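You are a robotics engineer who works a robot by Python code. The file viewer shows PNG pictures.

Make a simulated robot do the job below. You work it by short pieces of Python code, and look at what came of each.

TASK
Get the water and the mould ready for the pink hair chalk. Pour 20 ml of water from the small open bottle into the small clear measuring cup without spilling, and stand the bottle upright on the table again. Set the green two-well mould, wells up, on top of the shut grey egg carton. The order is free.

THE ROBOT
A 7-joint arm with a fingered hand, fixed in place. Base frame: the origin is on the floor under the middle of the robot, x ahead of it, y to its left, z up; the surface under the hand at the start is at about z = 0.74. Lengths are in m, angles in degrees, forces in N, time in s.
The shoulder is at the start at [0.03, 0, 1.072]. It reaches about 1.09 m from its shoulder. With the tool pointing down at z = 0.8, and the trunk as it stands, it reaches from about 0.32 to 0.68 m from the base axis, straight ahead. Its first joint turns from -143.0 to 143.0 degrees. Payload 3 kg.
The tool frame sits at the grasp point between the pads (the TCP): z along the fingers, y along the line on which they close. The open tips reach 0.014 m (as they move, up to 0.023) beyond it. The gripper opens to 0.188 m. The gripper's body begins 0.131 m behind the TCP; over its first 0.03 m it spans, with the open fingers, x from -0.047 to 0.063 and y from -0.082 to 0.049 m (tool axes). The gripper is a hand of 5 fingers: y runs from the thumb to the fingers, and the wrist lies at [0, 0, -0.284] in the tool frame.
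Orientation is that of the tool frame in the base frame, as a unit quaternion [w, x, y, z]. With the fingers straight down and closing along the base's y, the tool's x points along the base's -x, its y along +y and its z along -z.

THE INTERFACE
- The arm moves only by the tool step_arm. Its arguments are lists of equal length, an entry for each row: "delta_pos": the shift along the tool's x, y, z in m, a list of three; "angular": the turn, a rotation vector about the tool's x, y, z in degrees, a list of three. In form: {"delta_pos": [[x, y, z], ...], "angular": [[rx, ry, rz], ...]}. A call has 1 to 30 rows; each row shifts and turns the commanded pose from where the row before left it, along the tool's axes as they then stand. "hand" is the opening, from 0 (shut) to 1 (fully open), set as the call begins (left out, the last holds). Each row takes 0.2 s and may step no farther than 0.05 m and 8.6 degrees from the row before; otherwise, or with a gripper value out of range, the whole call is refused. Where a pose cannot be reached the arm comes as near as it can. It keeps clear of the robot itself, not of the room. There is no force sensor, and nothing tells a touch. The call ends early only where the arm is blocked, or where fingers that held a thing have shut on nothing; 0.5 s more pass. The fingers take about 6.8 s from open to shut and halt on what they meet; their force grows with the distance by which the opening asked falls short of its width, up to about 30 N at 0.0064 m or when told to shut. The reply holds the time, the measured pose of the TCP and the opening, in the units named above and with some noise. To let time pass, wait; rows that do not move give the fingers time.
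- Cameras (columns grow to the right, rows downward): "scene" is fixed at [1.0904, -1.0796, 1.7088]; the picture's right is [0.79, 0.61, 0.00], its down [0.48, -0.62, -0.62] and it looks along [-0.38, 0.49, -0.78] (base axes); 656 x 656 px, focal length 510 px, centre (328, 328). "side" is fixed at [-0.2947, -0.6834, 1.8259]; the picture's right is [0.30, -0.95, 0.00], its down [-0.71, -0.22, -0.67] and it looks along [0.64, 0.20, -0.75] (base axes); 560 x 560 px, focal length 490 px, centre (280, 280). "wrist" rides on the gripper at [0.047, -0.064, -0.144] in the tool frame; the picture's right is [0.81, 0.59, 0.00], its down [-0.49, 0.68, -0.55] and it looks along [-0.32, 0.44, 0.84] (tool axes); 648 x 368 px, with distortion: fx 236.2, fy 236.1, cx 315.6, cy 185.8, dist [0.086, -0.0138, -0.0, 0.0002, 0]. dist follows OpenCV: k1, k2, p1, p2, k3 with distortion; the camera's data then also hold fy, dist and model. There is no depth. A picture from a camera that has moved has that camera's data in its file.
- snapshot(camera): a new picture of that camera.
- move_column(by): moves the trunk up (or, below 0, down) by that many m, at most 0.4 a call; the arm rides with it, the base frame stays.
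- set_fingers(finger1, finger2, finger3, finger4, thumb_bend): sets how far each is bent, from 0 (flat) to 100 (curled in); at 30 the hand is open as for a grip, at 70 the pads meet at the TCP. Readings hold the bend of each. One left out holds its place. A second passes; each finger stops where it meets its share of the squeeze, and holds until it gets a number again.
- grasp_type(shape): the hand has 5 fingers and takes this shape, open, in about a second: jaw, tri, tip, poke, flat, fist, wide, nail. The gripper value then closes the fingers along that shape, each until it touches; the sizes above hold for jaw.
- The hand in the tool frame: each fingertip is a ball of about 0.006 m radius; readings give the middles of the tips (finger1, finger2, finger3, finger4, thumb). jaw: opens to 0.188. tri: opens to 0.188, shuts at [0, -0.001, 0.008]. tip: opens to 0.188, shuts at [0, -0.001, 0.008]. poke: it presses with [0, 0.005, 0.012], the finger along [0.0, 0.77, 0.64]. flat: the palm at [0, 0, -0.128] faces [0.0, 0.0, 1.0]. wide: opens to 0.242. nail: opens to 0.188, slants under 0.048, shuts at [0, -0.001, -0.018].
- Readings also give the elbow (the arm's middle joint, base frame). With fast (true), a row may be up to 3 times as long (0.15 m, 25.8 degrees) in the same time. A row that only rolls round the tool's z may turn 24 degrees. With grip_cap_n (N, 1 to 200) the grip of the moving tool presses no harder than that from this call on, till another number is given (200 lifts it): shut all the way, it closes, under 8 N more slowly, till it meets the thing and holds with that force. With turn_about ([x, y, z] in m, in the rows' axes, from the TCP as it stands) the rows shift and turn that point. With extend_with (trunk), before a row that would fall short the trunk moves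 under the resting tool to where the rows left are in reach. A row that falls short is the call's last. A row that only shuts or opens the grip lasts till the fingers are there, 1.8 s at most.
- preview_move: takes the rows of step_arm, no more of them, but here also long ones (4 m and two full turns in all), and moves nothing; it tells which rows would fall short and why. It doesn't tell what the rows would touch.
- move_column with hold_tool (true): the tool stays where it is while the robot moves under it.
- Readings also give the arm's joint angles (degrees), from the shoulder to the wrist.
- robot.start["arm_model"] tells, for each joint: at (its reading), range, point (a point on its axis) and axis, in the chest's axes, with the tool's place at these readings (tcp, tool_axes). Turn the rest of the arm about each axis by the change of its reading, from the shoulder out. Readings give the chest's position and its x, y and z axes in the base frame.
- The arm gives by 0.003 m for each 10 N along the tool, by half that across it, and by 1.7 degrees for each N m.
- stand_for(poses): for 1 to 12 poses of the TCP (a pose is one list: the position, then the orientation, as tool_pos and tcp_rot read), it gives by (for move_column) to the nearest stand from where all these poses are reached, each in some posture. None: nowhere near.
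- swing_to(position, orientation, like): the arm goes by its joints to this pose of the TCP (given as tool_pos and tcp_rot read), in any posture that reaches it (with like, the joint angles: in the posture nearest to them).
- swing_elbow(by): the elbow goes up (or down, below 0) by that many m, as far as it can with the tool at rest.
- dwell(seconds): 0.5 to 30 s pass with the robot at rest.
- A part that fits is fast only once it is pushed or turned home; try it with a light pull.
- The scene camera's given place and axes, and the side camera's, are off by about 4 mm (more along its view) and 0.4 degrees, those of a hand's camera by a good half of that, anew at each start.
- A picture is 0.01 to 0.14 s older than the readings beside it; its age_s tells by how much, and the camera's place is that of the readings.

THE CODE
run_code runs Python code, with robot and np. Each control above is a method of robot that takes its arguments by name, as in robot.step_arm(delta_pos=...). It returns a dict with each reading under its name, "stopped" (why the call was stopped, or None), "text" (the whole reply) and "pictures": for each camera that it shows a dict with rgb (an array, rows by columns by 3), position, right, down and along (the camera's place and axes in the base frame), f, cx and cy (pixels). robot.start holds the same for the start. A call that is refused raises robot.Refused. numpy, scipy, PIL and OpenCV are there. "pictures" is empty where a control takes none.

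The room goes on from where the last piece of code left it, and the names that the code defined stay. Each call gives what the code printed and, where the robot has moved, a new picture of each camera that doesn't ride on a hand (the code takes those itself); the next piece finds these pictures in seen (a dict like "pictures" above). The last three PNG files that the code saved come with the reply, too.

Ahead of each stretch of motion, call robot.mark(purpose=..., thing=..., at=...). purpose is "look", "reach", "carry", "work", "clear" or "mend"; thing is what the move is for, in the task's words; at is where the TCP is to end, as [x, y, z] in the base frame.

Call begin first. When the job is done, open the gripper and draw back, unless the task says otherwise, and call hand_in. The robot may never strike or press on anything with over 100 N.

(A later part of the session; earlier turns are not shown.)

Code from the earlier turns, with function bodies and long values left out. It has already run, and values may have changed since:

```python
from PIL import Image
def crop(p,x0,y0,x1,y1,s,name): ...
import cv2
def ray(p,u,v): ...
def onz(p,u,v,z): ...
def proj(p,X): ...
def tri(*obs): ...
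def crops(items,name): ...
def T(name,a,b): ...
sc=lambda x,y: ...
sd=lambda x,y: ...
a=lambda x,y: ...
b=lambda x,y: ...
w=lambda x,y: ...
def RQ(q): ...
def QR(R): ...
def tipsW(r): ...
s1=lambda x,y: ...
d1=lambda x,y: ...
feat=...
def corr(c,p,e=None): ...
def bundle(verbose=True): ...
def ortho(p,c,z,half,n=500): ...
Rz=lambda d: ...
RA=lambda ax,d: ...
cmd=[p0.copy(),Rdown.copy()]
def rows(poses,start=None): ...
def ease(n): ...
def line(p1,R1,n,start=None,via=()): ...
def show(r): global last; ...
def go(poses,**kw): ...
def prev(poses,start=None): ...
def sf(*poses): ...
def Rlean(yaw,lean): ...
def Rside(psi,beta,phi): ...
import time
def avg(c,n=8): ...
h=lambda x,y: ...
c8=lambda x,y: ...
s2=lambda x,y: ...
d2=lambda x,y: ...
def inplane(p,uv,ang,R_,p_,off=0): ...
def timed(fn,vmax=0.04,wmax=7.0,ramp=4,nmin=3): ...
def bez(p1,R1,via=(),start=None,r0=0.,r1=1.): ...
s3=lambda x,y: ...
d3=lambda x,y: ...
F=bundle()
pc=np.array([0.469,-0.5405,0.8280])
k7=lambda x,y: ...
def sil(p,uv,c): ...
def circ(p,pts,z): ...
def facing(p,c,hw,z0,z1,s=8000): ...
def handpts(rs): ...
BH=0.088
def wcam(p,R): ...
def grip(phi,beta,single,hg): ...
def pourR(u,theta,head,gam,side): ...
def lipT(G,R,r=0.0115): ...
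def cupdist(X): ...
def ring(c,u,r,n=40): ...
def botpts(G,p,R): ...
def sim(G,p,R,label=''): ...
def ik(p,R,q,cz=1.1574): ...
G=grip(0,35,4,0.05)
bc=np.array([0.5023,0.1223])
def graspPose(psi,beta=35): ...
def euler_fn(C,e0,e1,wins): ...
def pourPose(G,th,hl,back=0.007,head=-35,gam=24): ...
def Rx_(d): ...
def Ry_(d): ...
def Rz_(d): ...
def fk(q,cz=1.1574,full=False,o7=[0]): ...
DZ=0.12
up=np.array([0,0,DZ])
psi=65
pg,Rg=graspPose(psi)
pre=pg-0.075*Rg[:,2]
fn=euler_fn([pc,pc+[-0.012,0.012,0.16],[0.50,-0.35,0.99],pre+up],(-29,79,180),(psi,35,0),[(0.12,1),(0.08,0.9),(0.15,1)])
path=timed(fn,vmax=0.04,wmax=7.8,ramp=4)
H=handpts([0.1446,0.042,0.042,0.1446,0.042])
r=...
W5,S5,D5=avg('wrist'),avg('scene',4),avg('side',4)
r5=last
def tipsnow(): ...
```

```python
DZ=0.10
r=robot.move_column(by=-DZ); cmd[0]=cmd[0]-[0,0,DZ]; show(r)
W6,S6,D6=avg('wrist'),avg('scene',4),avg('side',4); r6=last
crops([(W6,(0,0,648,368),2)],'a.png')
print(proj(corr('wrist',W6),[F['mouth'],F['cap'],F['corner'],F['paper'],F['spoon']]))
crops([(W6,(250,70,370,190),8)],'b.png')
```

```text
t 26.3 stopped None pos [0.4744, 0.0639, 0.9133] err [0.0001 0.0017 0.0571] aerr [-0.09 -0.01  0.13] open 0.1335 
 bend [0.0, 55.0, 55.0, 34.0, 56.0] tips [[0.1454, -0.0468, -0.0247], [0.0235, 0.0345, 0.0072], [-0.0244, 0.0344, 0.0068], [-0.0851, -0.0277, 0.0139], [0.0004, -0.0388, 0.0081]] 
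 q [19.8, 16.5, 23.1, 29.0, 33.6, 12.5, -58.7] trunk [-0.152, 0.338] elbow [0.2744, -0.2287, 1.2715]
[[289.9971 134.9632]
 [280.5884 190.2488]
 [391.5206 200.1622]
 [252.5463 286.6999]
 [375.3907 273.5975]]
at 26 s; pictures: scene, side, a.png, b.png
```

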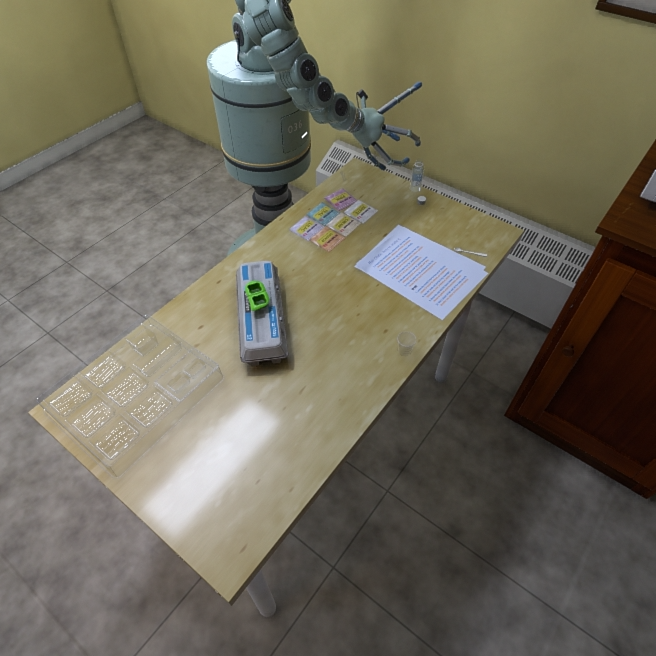

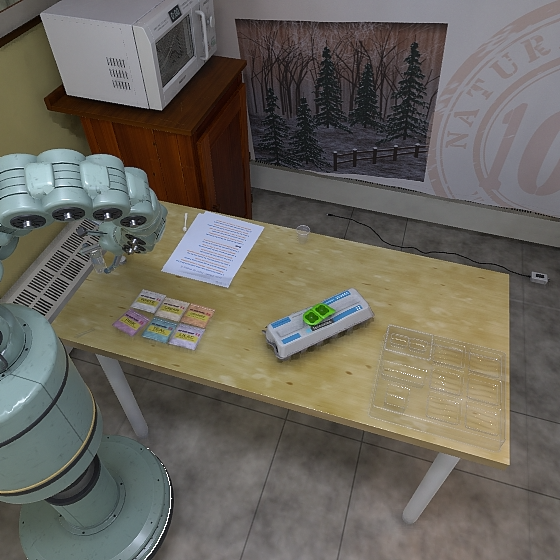

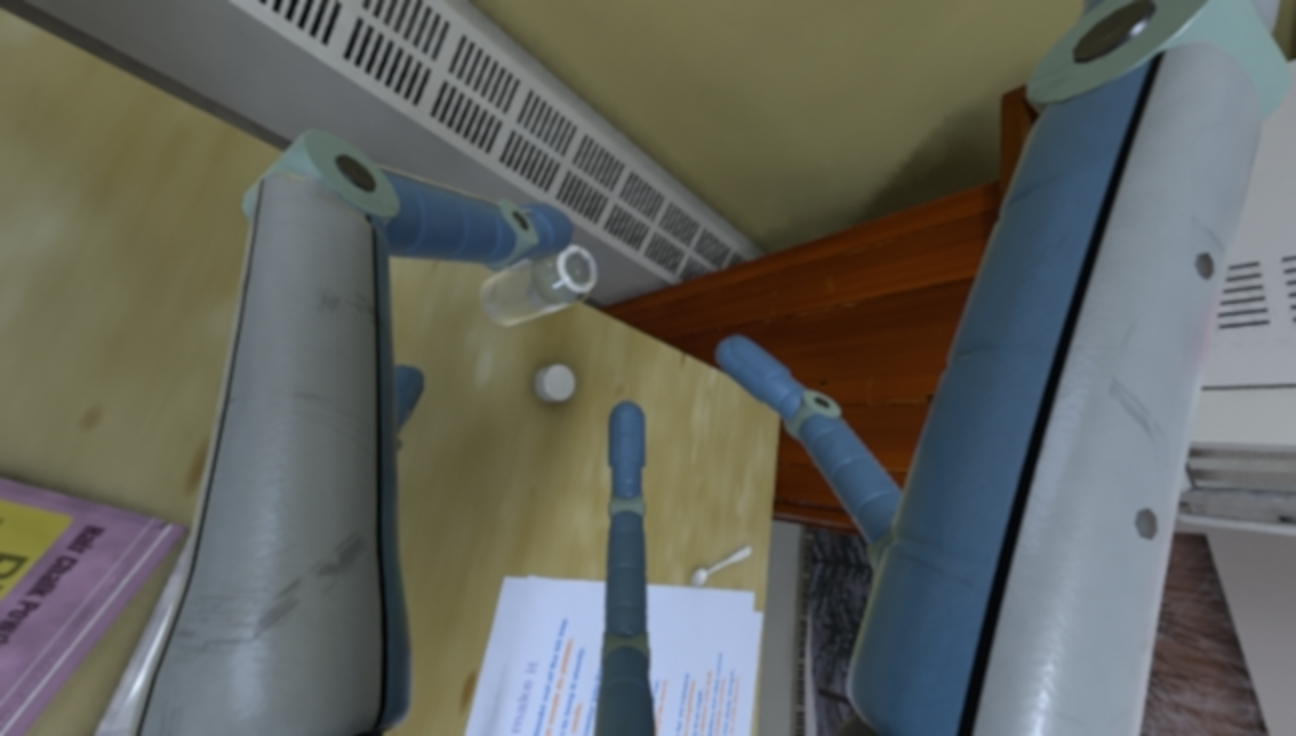

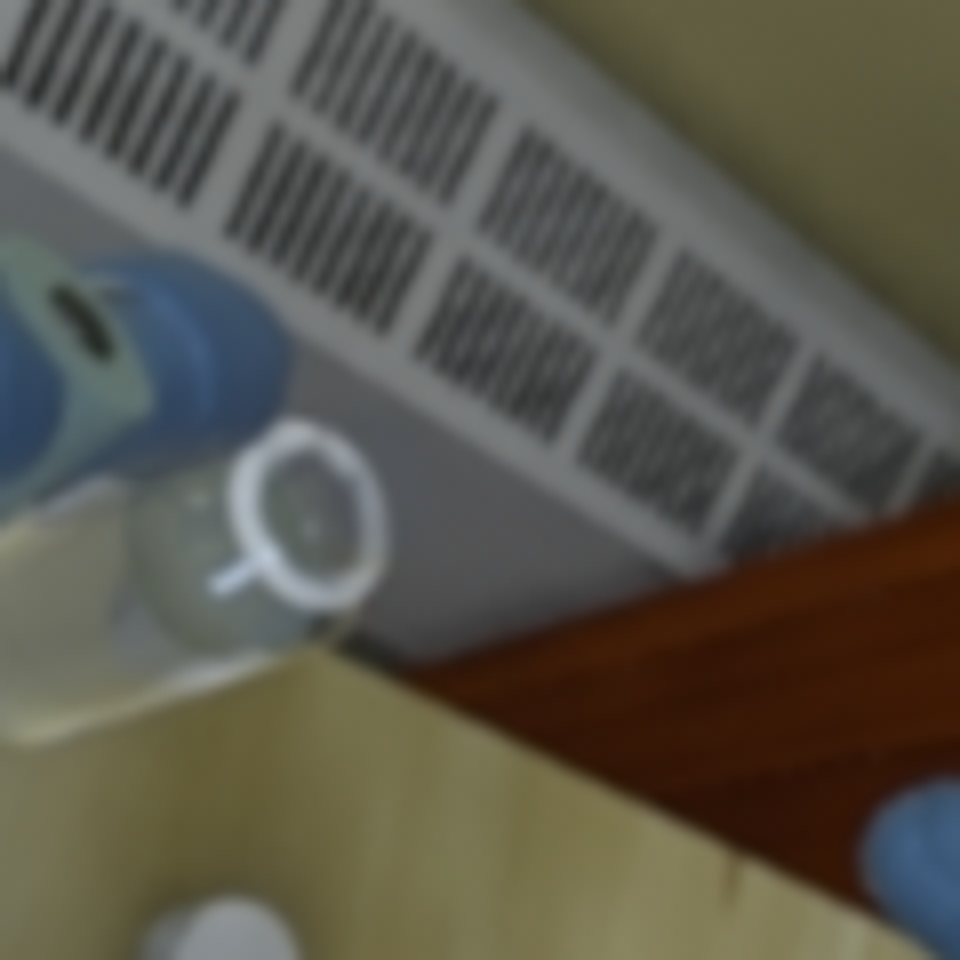

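```python
print(r6['text']); print(r5['text'])
print(*tipsnow(),sep='\n')
```

```text
time: 26.3
tool_pos: [0.4744, 0.0639, 0.9133]
tcp_rot: [-0.248, 0.748, 0.478, 0.389]
opening: 0.1335
shape: fingers
bend: [0.0, 55.0, 55.0, 34.0, 56.0]
fingertips: [[0.1454, -0.0468, -0.0247], [0.0235, 0.0345, 0.0072], [-0.0244, 0.0344, 0.0068], [-0.0851, -0.0277, 0.0139], [0.0004, -0.0388, 0.0081]]
joint angles: [19.8, 16.5, 23.1, 29.0, 33.6, 12.5, -58.7]
elbow: [0.2744, -0.2287, 1.2715]
out of reach, approached as far as the arm can: row 1
trunk travel left (down, up): [-0.152, 0.338]
chest position: [-0.0001, 0.0002, 1.1281]
chest axes: [[1.0, 0.0, 0.0], [0.0, 1.0, 0.0], [0.0, 0.0, 1.0]]
time: 24.0
tool_pos: [0.4746, 0.0636, 0.9557]
tcp_rot: [-0.248, 0.748, 0.478, 0.389]
opening: 0.129
shape: fingers
bend: [0.0, 55.0, 55.0, 14.0, 56.0]
fingertips: [[0.1404, -0.0461, -0.0211], [0.0235, 0.0345, 0.0072], [-0.0244, 0.0344, 0.0068], [-0.1169, -0.0382, -0.0011], [0.0004, -0.0388, 0.0081]]
joint angles: [20.7, 15.7, 22.1, 29.3, 33.7, 12.7, -56.6]
elbow: [0.2729, -0.2254, 1.3145]
trunk travel left (down, up): [-0.18, 0.31]
chest position: [0.0004, -0.0004, 1.1571]
chest axes: [[1.0, 0.0, 0.0], [0.0, 1.0, 0.0], [0.0, 0.0, 1.0]]
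[[0.459 0.14  1.046]
 [0.514 0.066 0.928]
 [0.503 0.041 0.889]
 [0.434 0.04  0.836]
 [0.443 0.085 0.908]]
[[ 0.1923 -0.0467 -0.0564]
 [ 0.0705  0.0344 -0.0246]
 [ 0.0229  0.035  -0.0246]
 [-0.0378 -0.0271 -0.0188]
 [ 0.0468 -0.038  -0.0236]]
at 26 s; pictures: scene, side
```

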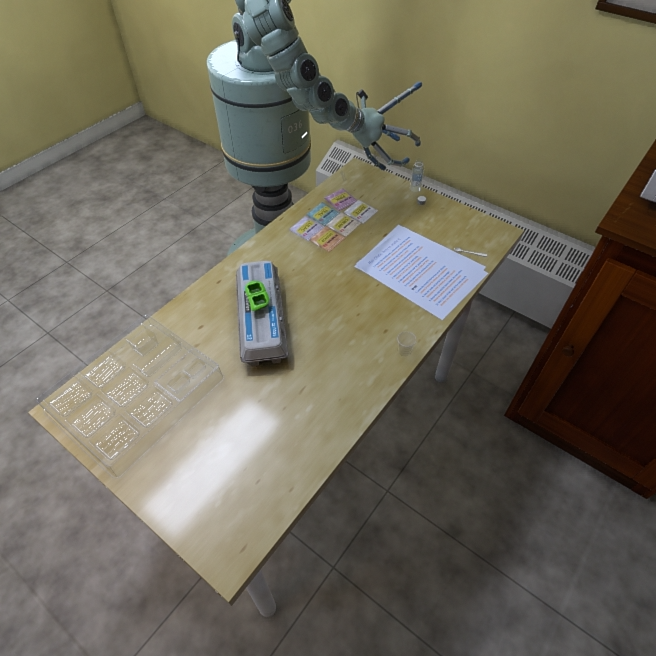

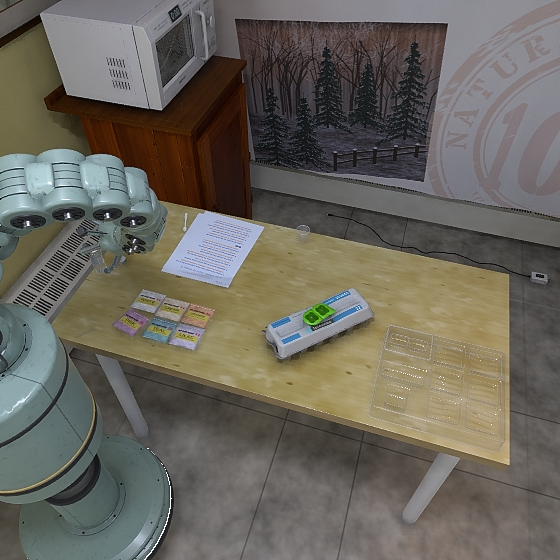

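```python
cmd[0]=np.array([0.4743,0.0630,0.9133])
crops([(S5,(190,20,340,280),3.5),(S6,(190,20,340,280),3.5)],'a.png')
crops([(D5,(0,270,190,560),3.5),(D6,(0,270,190,560),3.5)],'b.png')
for dz in (0.029,0.06,0.09):
  for gam in (26,30,33):
    o=[]
    for th,hl in ((64,0.022),(80,0.013)):
        p,R=pourPose(G,th,hl,head=-31,gam=gam); q,e=ik(p,R,np.array([30,30,0,5,20,5,0.]),1.1574-dz); o.append((q.round(1),round(e,1),sf((p,R))['by'] if dz<0.03 else ''))
    print(dz,gam,*o[0],*o[1])
```

```text
0.029 26 [31.5 37.  -0.2  2.4  0.8 -1.6 13.8] 6.1 -0.1 [31.  37.  -0.1  2.2  1.9 -1.3 -8. ] 8.9 -0.1
0.029 30 [30.8 37.   0.2  1.2  4.6  1.3  7.8] 5.7 -0.1 [30.8 37.   0.1  1.  -0.6  1.6 -8.5] 9.8 -0.1
0.029 33 [31.  37.   0.1  0.3  1.3  3.5  9.2] 7.3 -0.1 [ 30.8  37.    0.    0.2  -0.5   3.7 -11. ] 12.3 -0.1
0.06 26 [34.7 35.2 -2.4  3.8 15.  -1.7 -1. ] 0.0  [ 31.4  35.7  -0.3   2.8   6.3  -0.8 -12.5] 0.0 
0.06 30 [29.  35.1  1.5  2.7 15.6  1.4 -2.9] 0.0  [ 29.1  36.2   1.2   0.7   4.5   2.8 -13.2] 0.1 
0.06 33 [27.2 35.8  2.7  0.7  8.9  4.3  2.5] 0.1  [ 30.7  37.    0.1  -1.5  -0.2   5.9 -11.4] 1.9 
0.09 26 [35.9 32.9 -3.2  6.1 14.7 -2.4 -0.1] 0.0  [ 32.   33.2  -0.8   5.4   6.1  -1.7 -12.1] 0.0 
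0.09 30 [30.3 32.8  0.6  5.  15.9  0.6 -3.7] 0.0  [ 29.6  33.5   0.9   3.6   5.1   1.7 -14.1] 0.0 
0.09 33 [26.7 33.2  3.1  3.4 11.4  3.4 -0.8] 0.0  [ 29.2  34.2   1.1   1.5   2.4   4.8 -13.8] 0.0
at 26 s; pictures: scene, side, a.png, b.png
```

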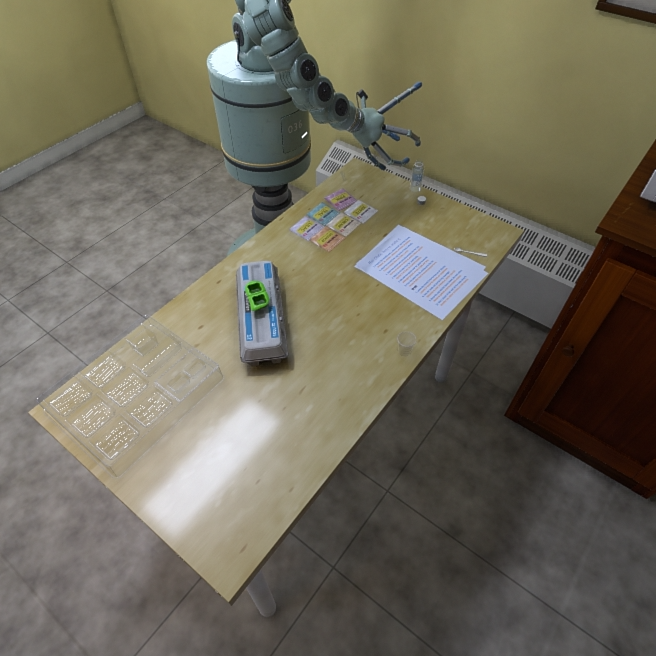

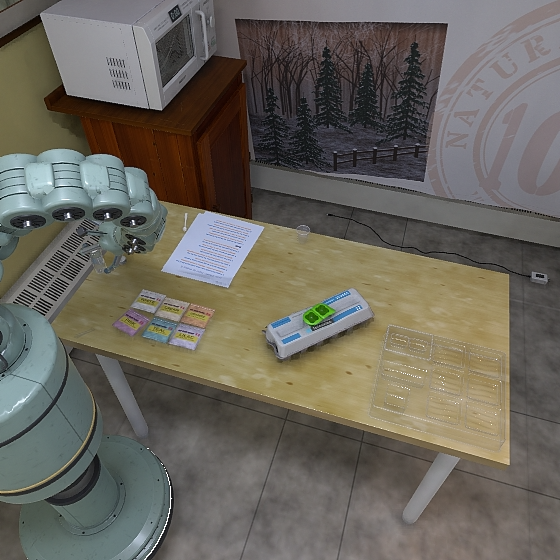

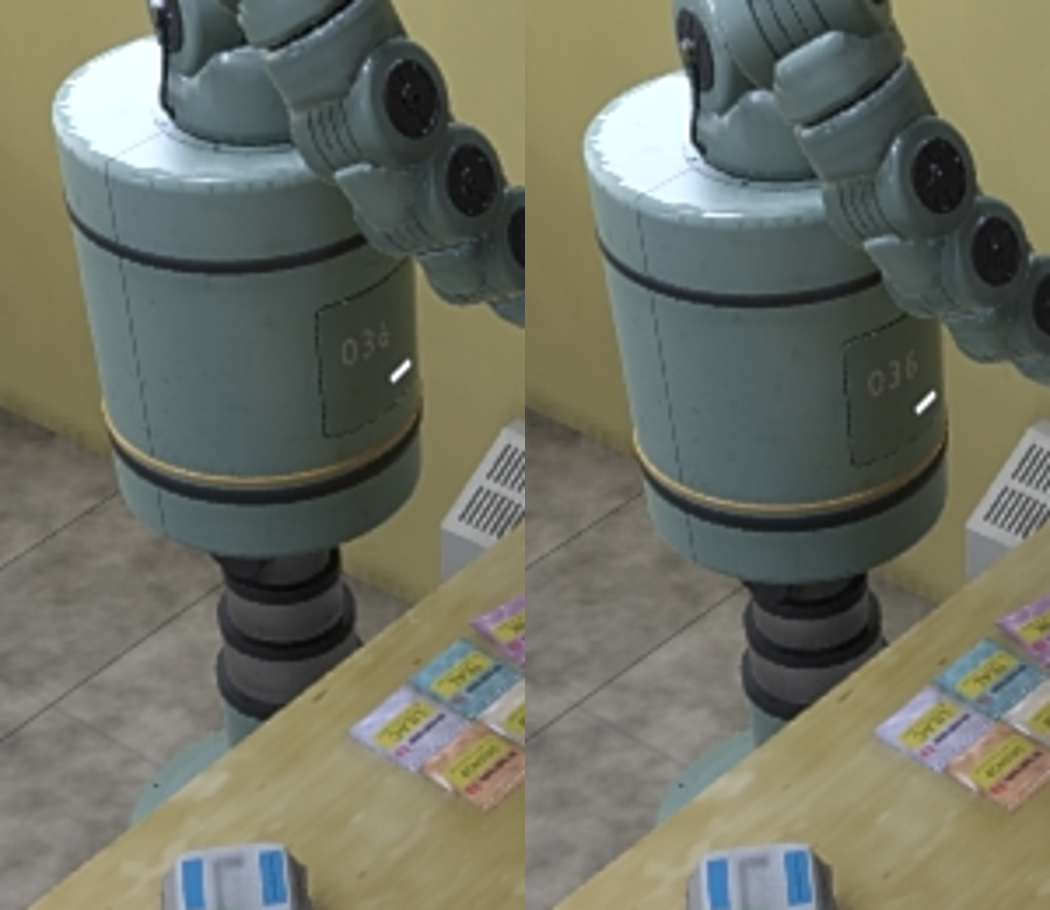

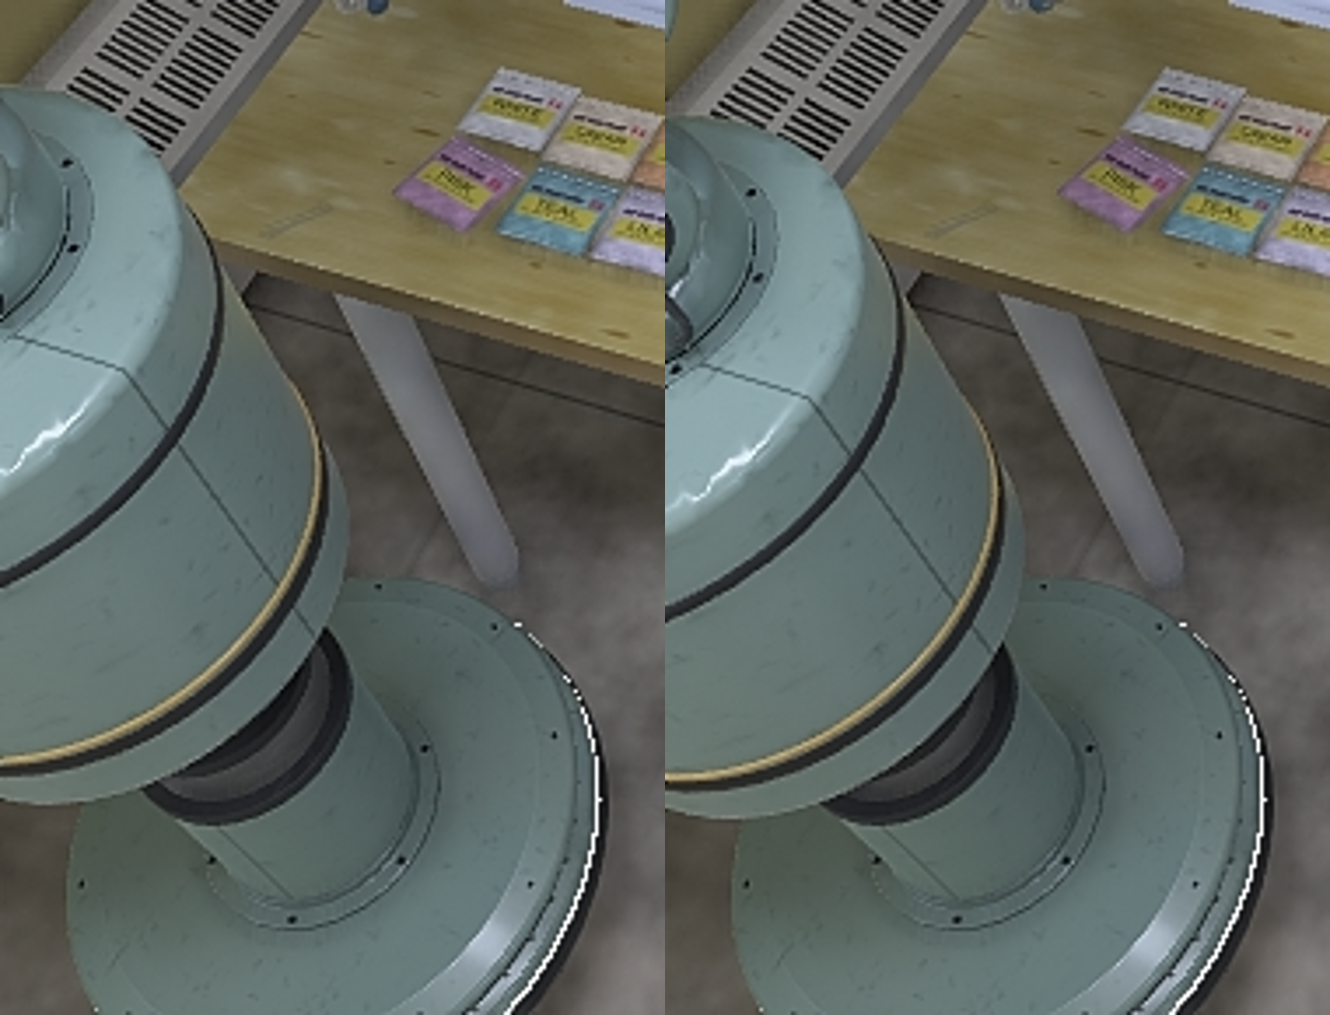

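```python
print(prev([(cmd[0]-[0,0,0.03],Rg),(cmd[0]-[0,0,0.07],Rg),(pg,Rg)])['text'])
print(prev([(cmd[0]+[0,0,0.03],Rg),(cmd[0]+[0,0,0.07],Rg)])['text'])
feat['mouth']+=[('wrist',W5,(215+529/10,120+232/10)),('wrist',W6,(250+309/8,70+515/8))]
feat['cap']+=[('wrist',W5,(215+492/10,120+736/10)),('wrist',W6,h(559,382))]
feat['corner']+=[('wrist',W5,h(749,403)),('wrist',W6,h(782,400))]
feat['paper']+=[('wrist',W5,h(475,563)),('wrist',W6,h(504,576))]
feat['spoon']+=[('wrist',W5,h(715,542)),('wrist',W6,h(750,549))]
feat['knot']+=[('wrist',W6,(250+733/8,70+877/8))]
F=bundle()
```

```text
every row is in reach
fingertips at the last pose, as now bent (base frame): [[0.485, 0.194, 0.925], [0.54, 0.121, 0.808], [0.529, 0.096, 0.769], [0.46, 0.094, 0.715], [0.469, 0.14, 0.788]]
every row is in reach
fingertips at the last pose, as now bent (base frame): [[0.459, 0.14, 1.116], [0.515, 0.066, 0.998], [0.503, 0.041, 0.959], [0.434, 0.04, 0.906], [0.443, 0.085, 0.978]]
rms 0.707587949694866 max 3.520314177925208
scene [-0.0011 -0.0001  0.0013] [-0.1599 -0.1685  0.0272]
side [0.0001 0.0008 0.0031] [-0.2293  0.0794 -0.0496]
wrist [0.0019 0.0016 0.0024] [-0.1277  0.0956 -0.04  ]
cap [0.5506 0.0796 0.7527]
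paper [ 0.551  -0.0486  0.7389]
spoon [ 0.8122 -0.0122  0.7424]
w1 [ 0.6194 -0.0042  0.759 ]
w2 [0.6561 0.0048 0.7598]
tipm [ 0.6862 -0.0134  0.7585]
cuprim [ 0.8037 -0.419   0.7854]
mouth [0.5013 0.1232 0.8268]
cyan [ 0.4233 -0.5379  0.8071]
c1 [ 0.3631 -0.4896  0.8089]
c2 [ 0.4132 -0.4389  0.8077]
c3 [ 0.534  -0.6549  0.8086]
c4 [ 0.5837 -0.6052  0.8091]
corner [0.8496 0.1502 0.7399]
knot [0.6819 0.1428 0.7399]
c6 [ 0.4085 -0.5144  0.8077]
c7 [ 0.3994 -0.5246  0.8081]
c8 [ 0.4391 -0.4875  0.808 ]
c9 [ 0.45   -0.4762  0.8077]
pap2 [ 0.8287 -0.2832  0.7389]
orange [ 0.4611 -0.2635  0.7403]
at 26 s; pictures: scene, side
```

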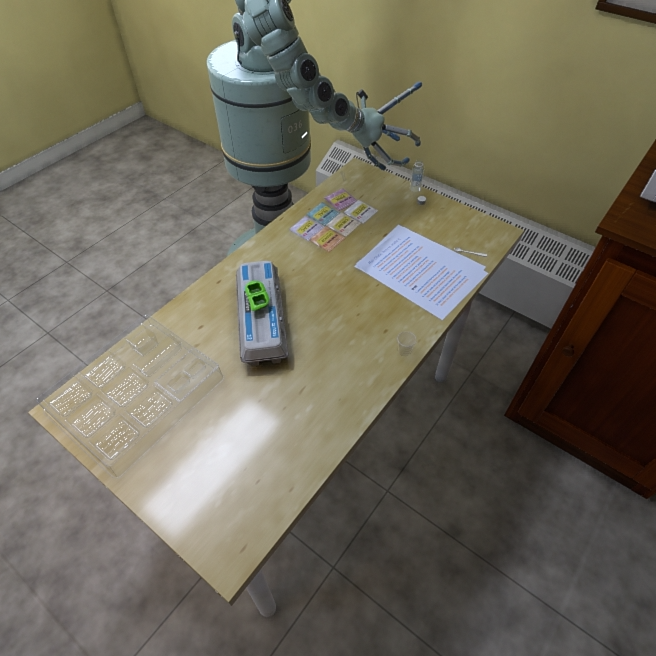

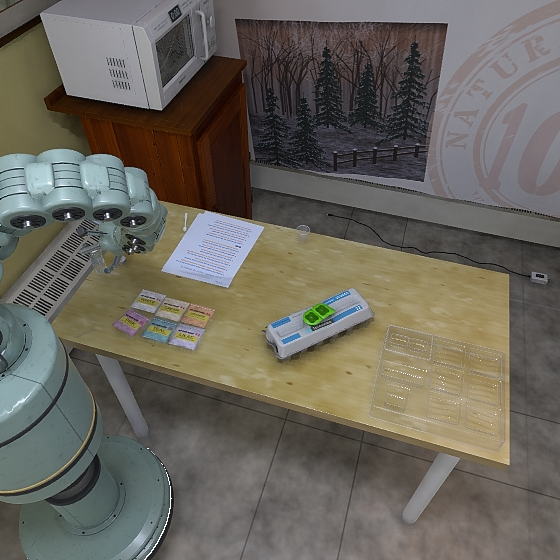

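```python
r=robot.move_column(by=-0.075); print(r['text']); last=r
W7,S7,D7=avg('wrist'),avg('scene',4),avg('side',4); r7=last
crops([(W7,(0,0,648,368),2)],'a.png')
print(proj(corr('wrist',W7),[F['mouth'],F['cap'],F['corner'],F['paper'],F['spoon']]))
crops([(W7,(250,70,370,190),8)],'b.png')
```

```text
time: 28.6
tool_pos: [0.4748, 0.0629, 0.8759]
tcp_rot: [-0.248, 0.748, 0.478, 0.388]
opening: 0.1335
shape: fingers
bend: [0.0, 55.0, 55.0, 42.0, 56.0]
fingertips: [[0.1454, -0.0468, -0.0247], [0.0235, 0.0345, 0.0072], [-0.0244, 0.0344, 0.0068], [-0.0683, -0.0224, 0.0138], [0.0004, -0.0388, 0.0081]]
joint angles: [17.3, 17.9, 25.6, 28.3, 31.0, 12.3, -60.1]
elbow: [0.28, -0.2298, 1.2361]
out of reach, approached as far as the arm can: row 1
trunk travel left (down, up): [-0.14, 0.35]
chest position: [-0.0005, -0.0014, 1.1173]
chest axes: [[1.0, 0.0, 0.0], [0.0, 1.0, 0.0], [0.0, 0.0, 1.0]]
[[311.4049 124.3281]
 [296.2473 188.3218]
 [407.0271 199.3608]
 [267.3309 294.1057]
 [392.6049 278.1623]]
at 29 s; pictures: scene, side, a.png, b.png
```

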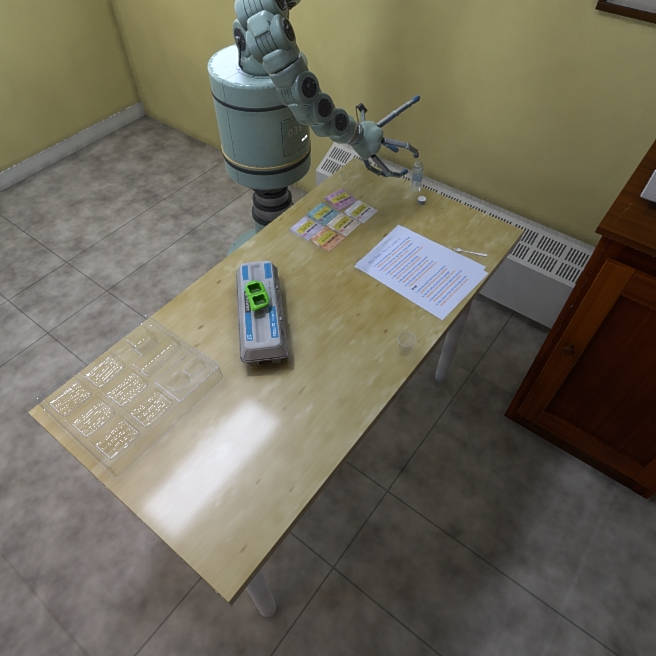

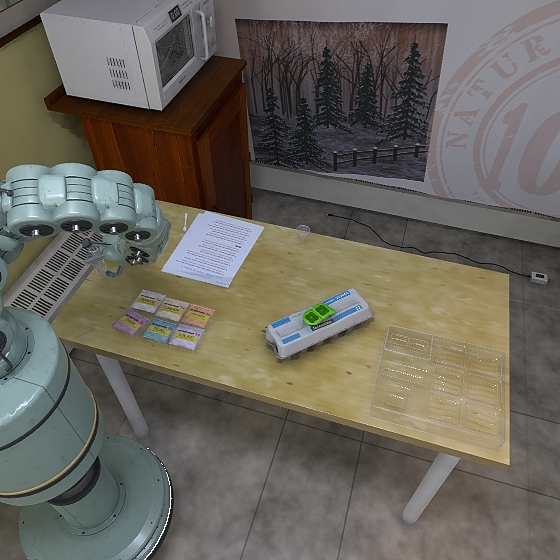

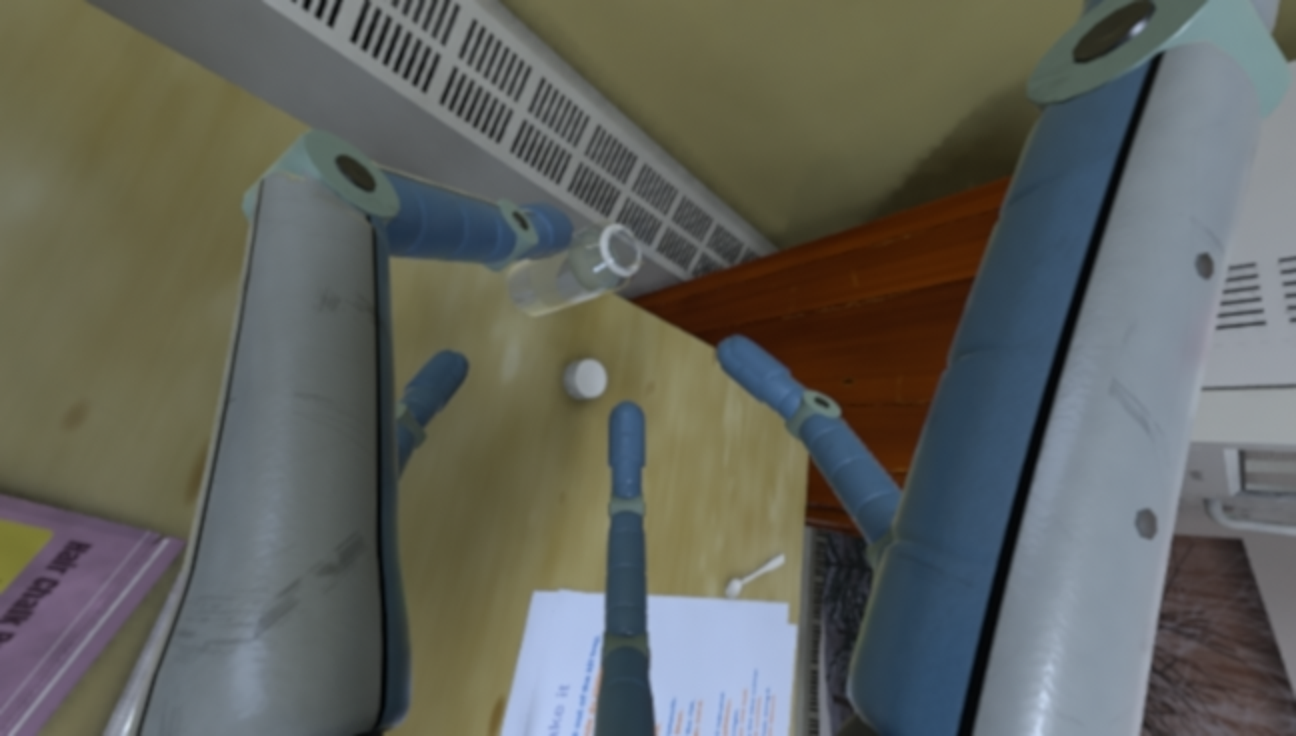

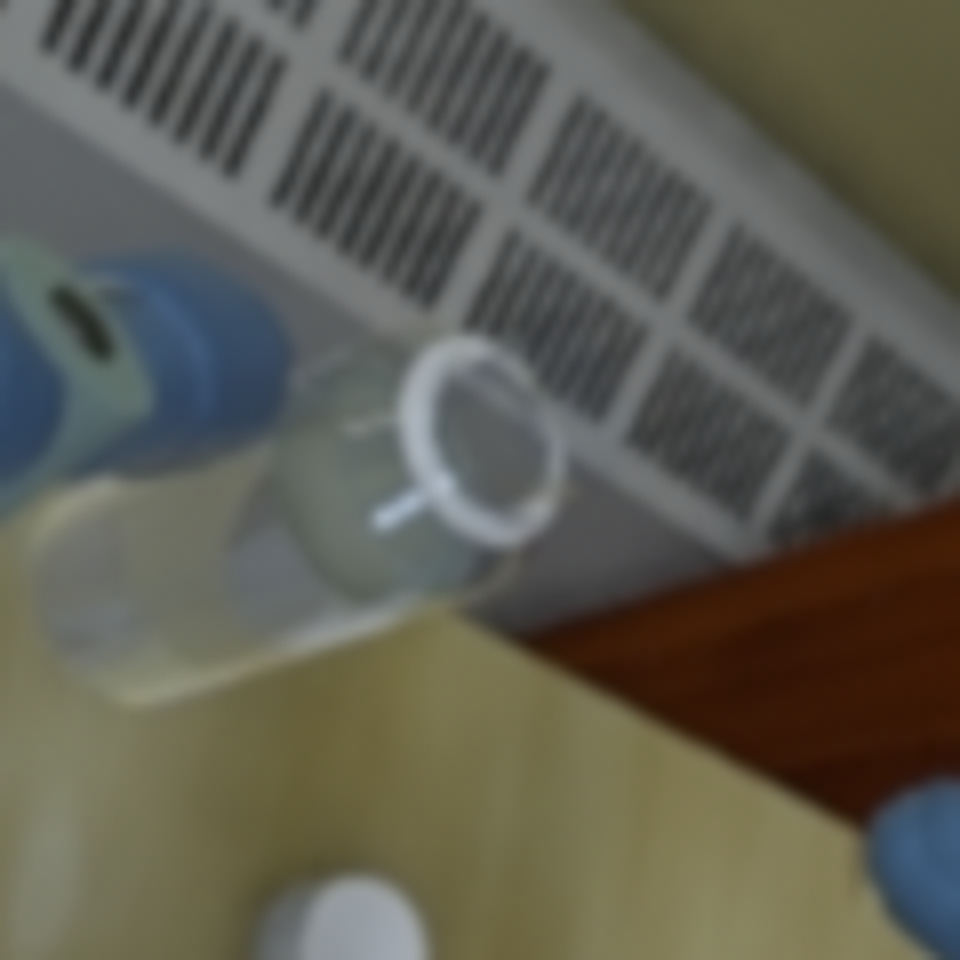

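```python
cmd[0]=np.array([0.4745,0.0628,0.8759])
r=robot.set_fingers(finger1=6,finger4=53); show(r); print(r['text'])
for beta in (30,35):
  Gx=grip(0,beta,4,0.05)
  for gam in (20,24,28):
    o=[]
    for th,hl in ((64,0.024),(80,0.015)):
        p,R=pourPose(Gx,th,hl,head=-31,gam=gam); q,e=ik(p,R,np.array([30,30,0,5,20,5,0.]),1.1174); o.append((q.round(1),round(e,1)))
    print(beta,gam,*o[0],*o[1])
```

```text
t 29.9 stopped None pos [0.4748, 0.0629, 0.8758] err [ 0.0003  0.0001 -0.0001] aerr [-0.15  0.07  0.16] open 0.1207 
 bend [2.0, 55.0, 55.0, 45.0, 56.0] tips [[0.1338, -0.0428, -0.0149], [0.0235, 0.0345, 0.0072], [-0.0244, 0.0344, 0.0068], [-0.0605, -0.0201, 0.0132], [0.0004, -0.0388, 0.0081]] 
 q [17.3, 17.9, 25.6, 28.3, 31.0, 12.3, -60.1] trunk [-0.14, 0.35] elbow [0.28, -0.2298, 1.2361]
time: 29.9
tool_pos: [0.4748, 0.0629, 0.8758]
tcp_rot: [-0.248, 0.748, 0.478, 0.388]
opening: 0.1207
shape: fingers
bend: [2.0, 55.0, 55.0, 45.0, 56.0]
fingertips: [[0.1338, -0.0428, -0.0149], [0.0235, 0.0345, 0.0072], [-0.0244, 0.0344, 0.0068], [-0.0605, -0.0201, 0.0132], [0.0004, -0.0388, 0.0081]]
joint angles: [17.3, 17.9, 25.6, 28.3, 31.0, 12.3, -60.1]
elbow: [0.28, -0.2298, 1.2361]
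trunk travel left (down, up): [-0.14, 0.35]
chest position: [-0.0005, -0.0014, 1.1173]
chest axes: [[1.0, 0.0, 0.0], [0.0, 1.0, 0.0], [0.0, 0.0, 1.0]]
30 20 [31.7 37.  -0.3  3.8 -0.3 -5.4 19.2] 1.6 [31.3 37.  -0.1  3.7 -0.3 -5.2  0.4] 3.0
30 24 [37.2 36.7 -3.8  3.2 13.  -3.   2.5] 0.0 [33.3 37.  -1.4  2.4  6.  -2.2 -8.9] 0.0
30 28 [33.2 36.  -1.2  2.9 16.8 -0.6 -1.9] 0.0 [ 30.6  36.9   0.3   1.2   7.7   0.8 -12.2] 0.0
35 20 [31.2 37.  -0.1  3.7  0.  -5.2 18.2] 4.9 [31.  37.  -0.   3.5  0.4 -4.9 -2. ] 6.0
35 24 [32.4 37.  -0.8  2.5  3.4 -2.3 12.1] 1.0 [31.1 37.  -0.1  2.3  1.5 -2.  -6.1] 3.2
35 28 [30.1 36.9  0.7  1.3 16.6  0.7 -2.8] 0.0 [30.5 37.   0.2  1.   1.4  1.  -8.8] 3.3
at 30 s; pictures: scene, side
```

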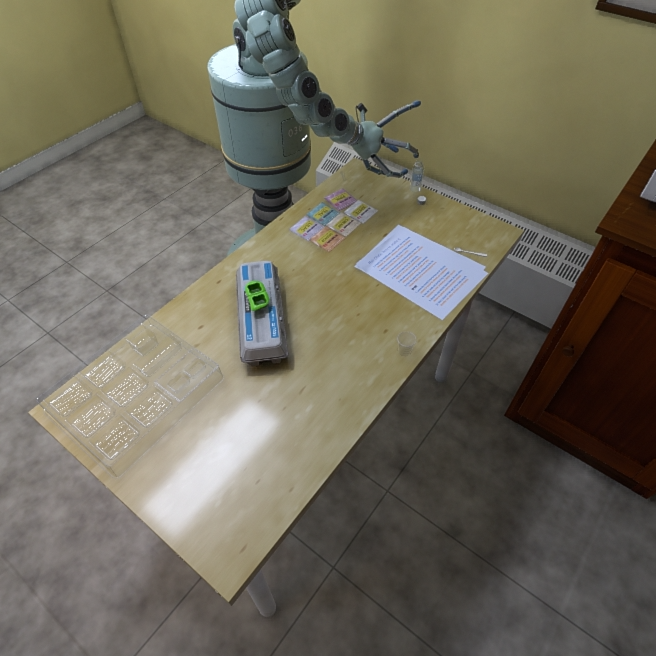

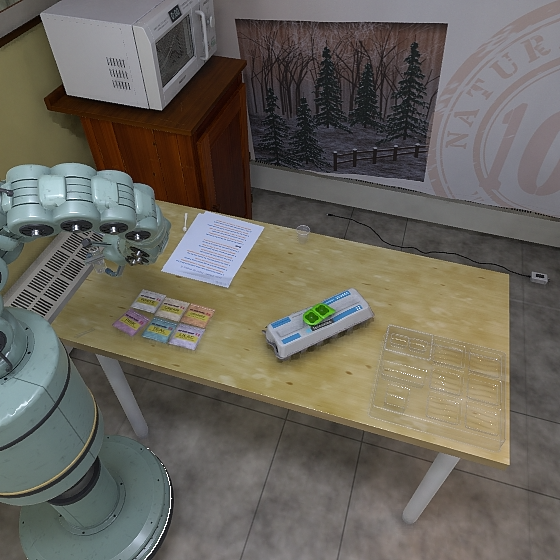

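```python
r=robot.move_column(by=-0.065,hold_tool=True); show(r); print(r['text'])
```

```text
t 31.9 stopped None pos [0.4761, 0.0619, 0.8775] err [ 0.0016 -0.0009  0.0016] aerr [-0.09 -0.01  0.13] open 0.1153 
 bend [6.0, 55.0, 55.0, 53.0, 56.0] tips [[0.1292, -0.0423, -0.0107], [0.0235, 0.0345, 0.0072], [-0.0244, 0.0344, 0.0068], [-0.044, -0.0136, 0.0078], [0.0004, -0.0388, 0.0081]] 
 q [18.7, 17.0, 24.5, 28.8, 31.4, 12.4, -58.5] trunk [-0.125, 0.365] elbow [0.2769, -0.2296, 1.2363]
time: 31.9
tool_pos: [0.4761, 0.0619, 0.8775]
tcp_rot: [-0.248, 0.748, 0.478, 0.389]
opening: 0.1153
shape: fingers
bend: [6.0, 55.0, 55.0, 53.0, 56.0]
fingertips: [[0.1292, -0.0423, -0.0107], [0.0235, 0.0345, 0.0072], [-0.0244, 0.0344, 0.0068], [-0.044, -0.0136, 0.0078], [0.0004, -0.0388, 0.0081]]
joint angles: [18.7, 17.0, 24.5, 28.8, 31.4, 12.4, -58.5]
elbow: [0.2769, -0.2296, 1.2363]
out of reach, approached as far as the arm can: row 1
trunk travel left (down, up): [-0.125, 0.365]
chest position: [-0.0002, -0.0002, 1.1024]
chest axes: [[1.0, 0.0, 0.0], [0.0, 1.0, 0.0], [0.0, 0.0, 1.0]]
at 32 s; pictures: scene, side
```

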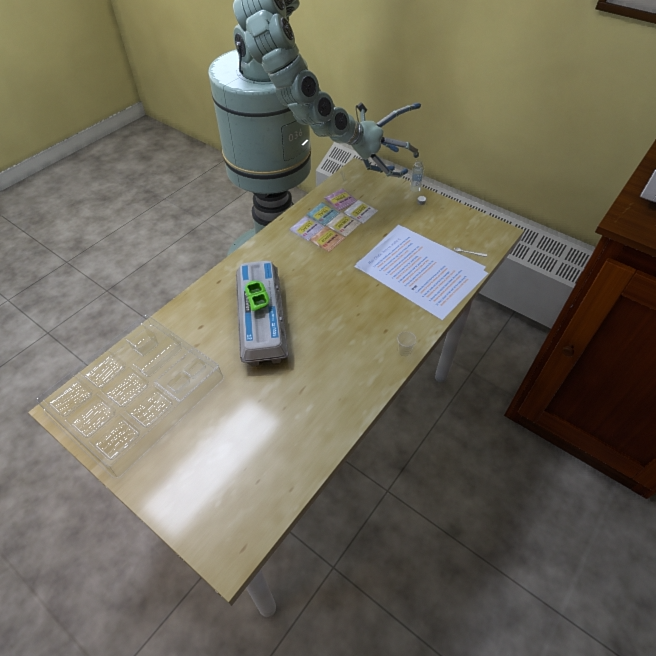

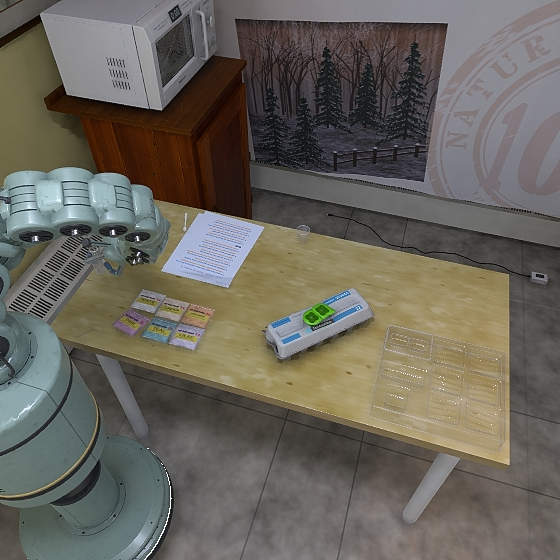

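```python
X,_=tipsnow(); est=(X-np.array(last['fingertips'])@cmd[1].T).mean(0); print(est)
cmd[0]=est
bc=np.array([0.5017,0.1229]); TZ=0.7395
pg,Rg=graspPose(psi)
path=timed(bez(pg,Rg,via=[pg-0.05*Rg[:,2]]),vmax=0.016,ramp=4)
H=handpts([0.136,0.042,0.042,0.046,0.039])
def botclear(p,R):
    X=p+H[:,:3]@R.T; d=np.hypot(np.maximum(np.hypot(X[:,0]-bc[0],X[:,1]-bc[1])-0.0165,0),np.maximum(X[:,2]-0.828,0))-H[:,3]; return round(d.min(),4),round((X[:,2]-H[:,3]).min()-TZ,4)
print([botclear(*q) for q in path])
t=prev(path)['text']; print(t)
if t.startswith('every'):
    robot.mark(purpose='reach',thing='small open bottle',at=[float(v) for v in pg])
    go(path)
    W8,S8,D8=avg('wrist'),avg('scene',4),avg('side',4); r8=last
    def overlay(p,curves,box,s,name=None):
        im=np.array(Image.fromarray(p['rgb']).crop(box).resize((int((box[2]-box[0])*s),int((box[3]-box[1])*s)),Image.BICUBIC))
        for C in curves:
            for q in (proj(p,C)-box[:2])*s: cv2.circle(im,(int(q[0]),int(q[1])),1,(255,0,0),-1)
        if name: Image.fromarray(im).save(name)
        return im
    ez=np.array([0,0,1.])
    overlay(corr('wrist',W8),[ring([*bc,TZ],ez,.0165),ring([*bc,0.805],ez,.0159),ring([*bc,TZ+BH],ez,.012)],(240,100,400,220),8,'a.png')
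    crops([(S8,(380,135,460,215),9),(D8,(70,210,150,290),9)],'b.png')
```

```text
[0.4754 0.063  0.8775]
[(np.float64(0.0621), np.float64(0.09)), (np.float64(0.0579), np.float64(0.0845)), (np.float64(0.0497), np.float64(0.0746)), (np.float64(0.0402), np.float64(0.0622)), (np.float64(0.0292), np.float64(0.0499)), (np.float64(0.0187), np.float64(0.0383)), (np.float64(0.0122), np.float64(0.0274)), (np.float64(0.0111), np.float64(0.0177)), (np.float64(0.0095), np.float64(0.0108)), (np.float64(0.0054), np.float64(0.0073)), (np.float64(0.0045), np.float64(0.0066))]
every row is in reach
fingertips at the last pose, as now bent (base frame): [[0.489, 0.195, 0.905], [0.539, 0.121, 0.808], [0.527, 0.096, 0.769], [0.479, 0.107, 0.752], [0.467, 0.141, 0.788]]
t 34.5 stopped None pos [0.4998, 0.118, 0.7933] err [ 0.0002 -0.0004  0.0004] aerr [-0.15  0.07  0.16] open 0.1153 
 bend [6.0, 55.0, 55.0, 53.0, 56.0] tips [[0.1292, -0.0423, -0.0107], [0.0235, 0.0345, 0.0072], [-0.0244, 0.0344, 0.0068], [-0.044, -0.0136, 0.0078], [0.0004, -0.0388, 0.0081]] 
 q [0.7, 21.8, 29.9, 25.9, 44.9, 12.6, -72.7] trunk [-0.125, 0.365] elbow [0.3287, -0.1768, 1.1607]
at 34 s; pictures: scene, side, a.png, b.png
```

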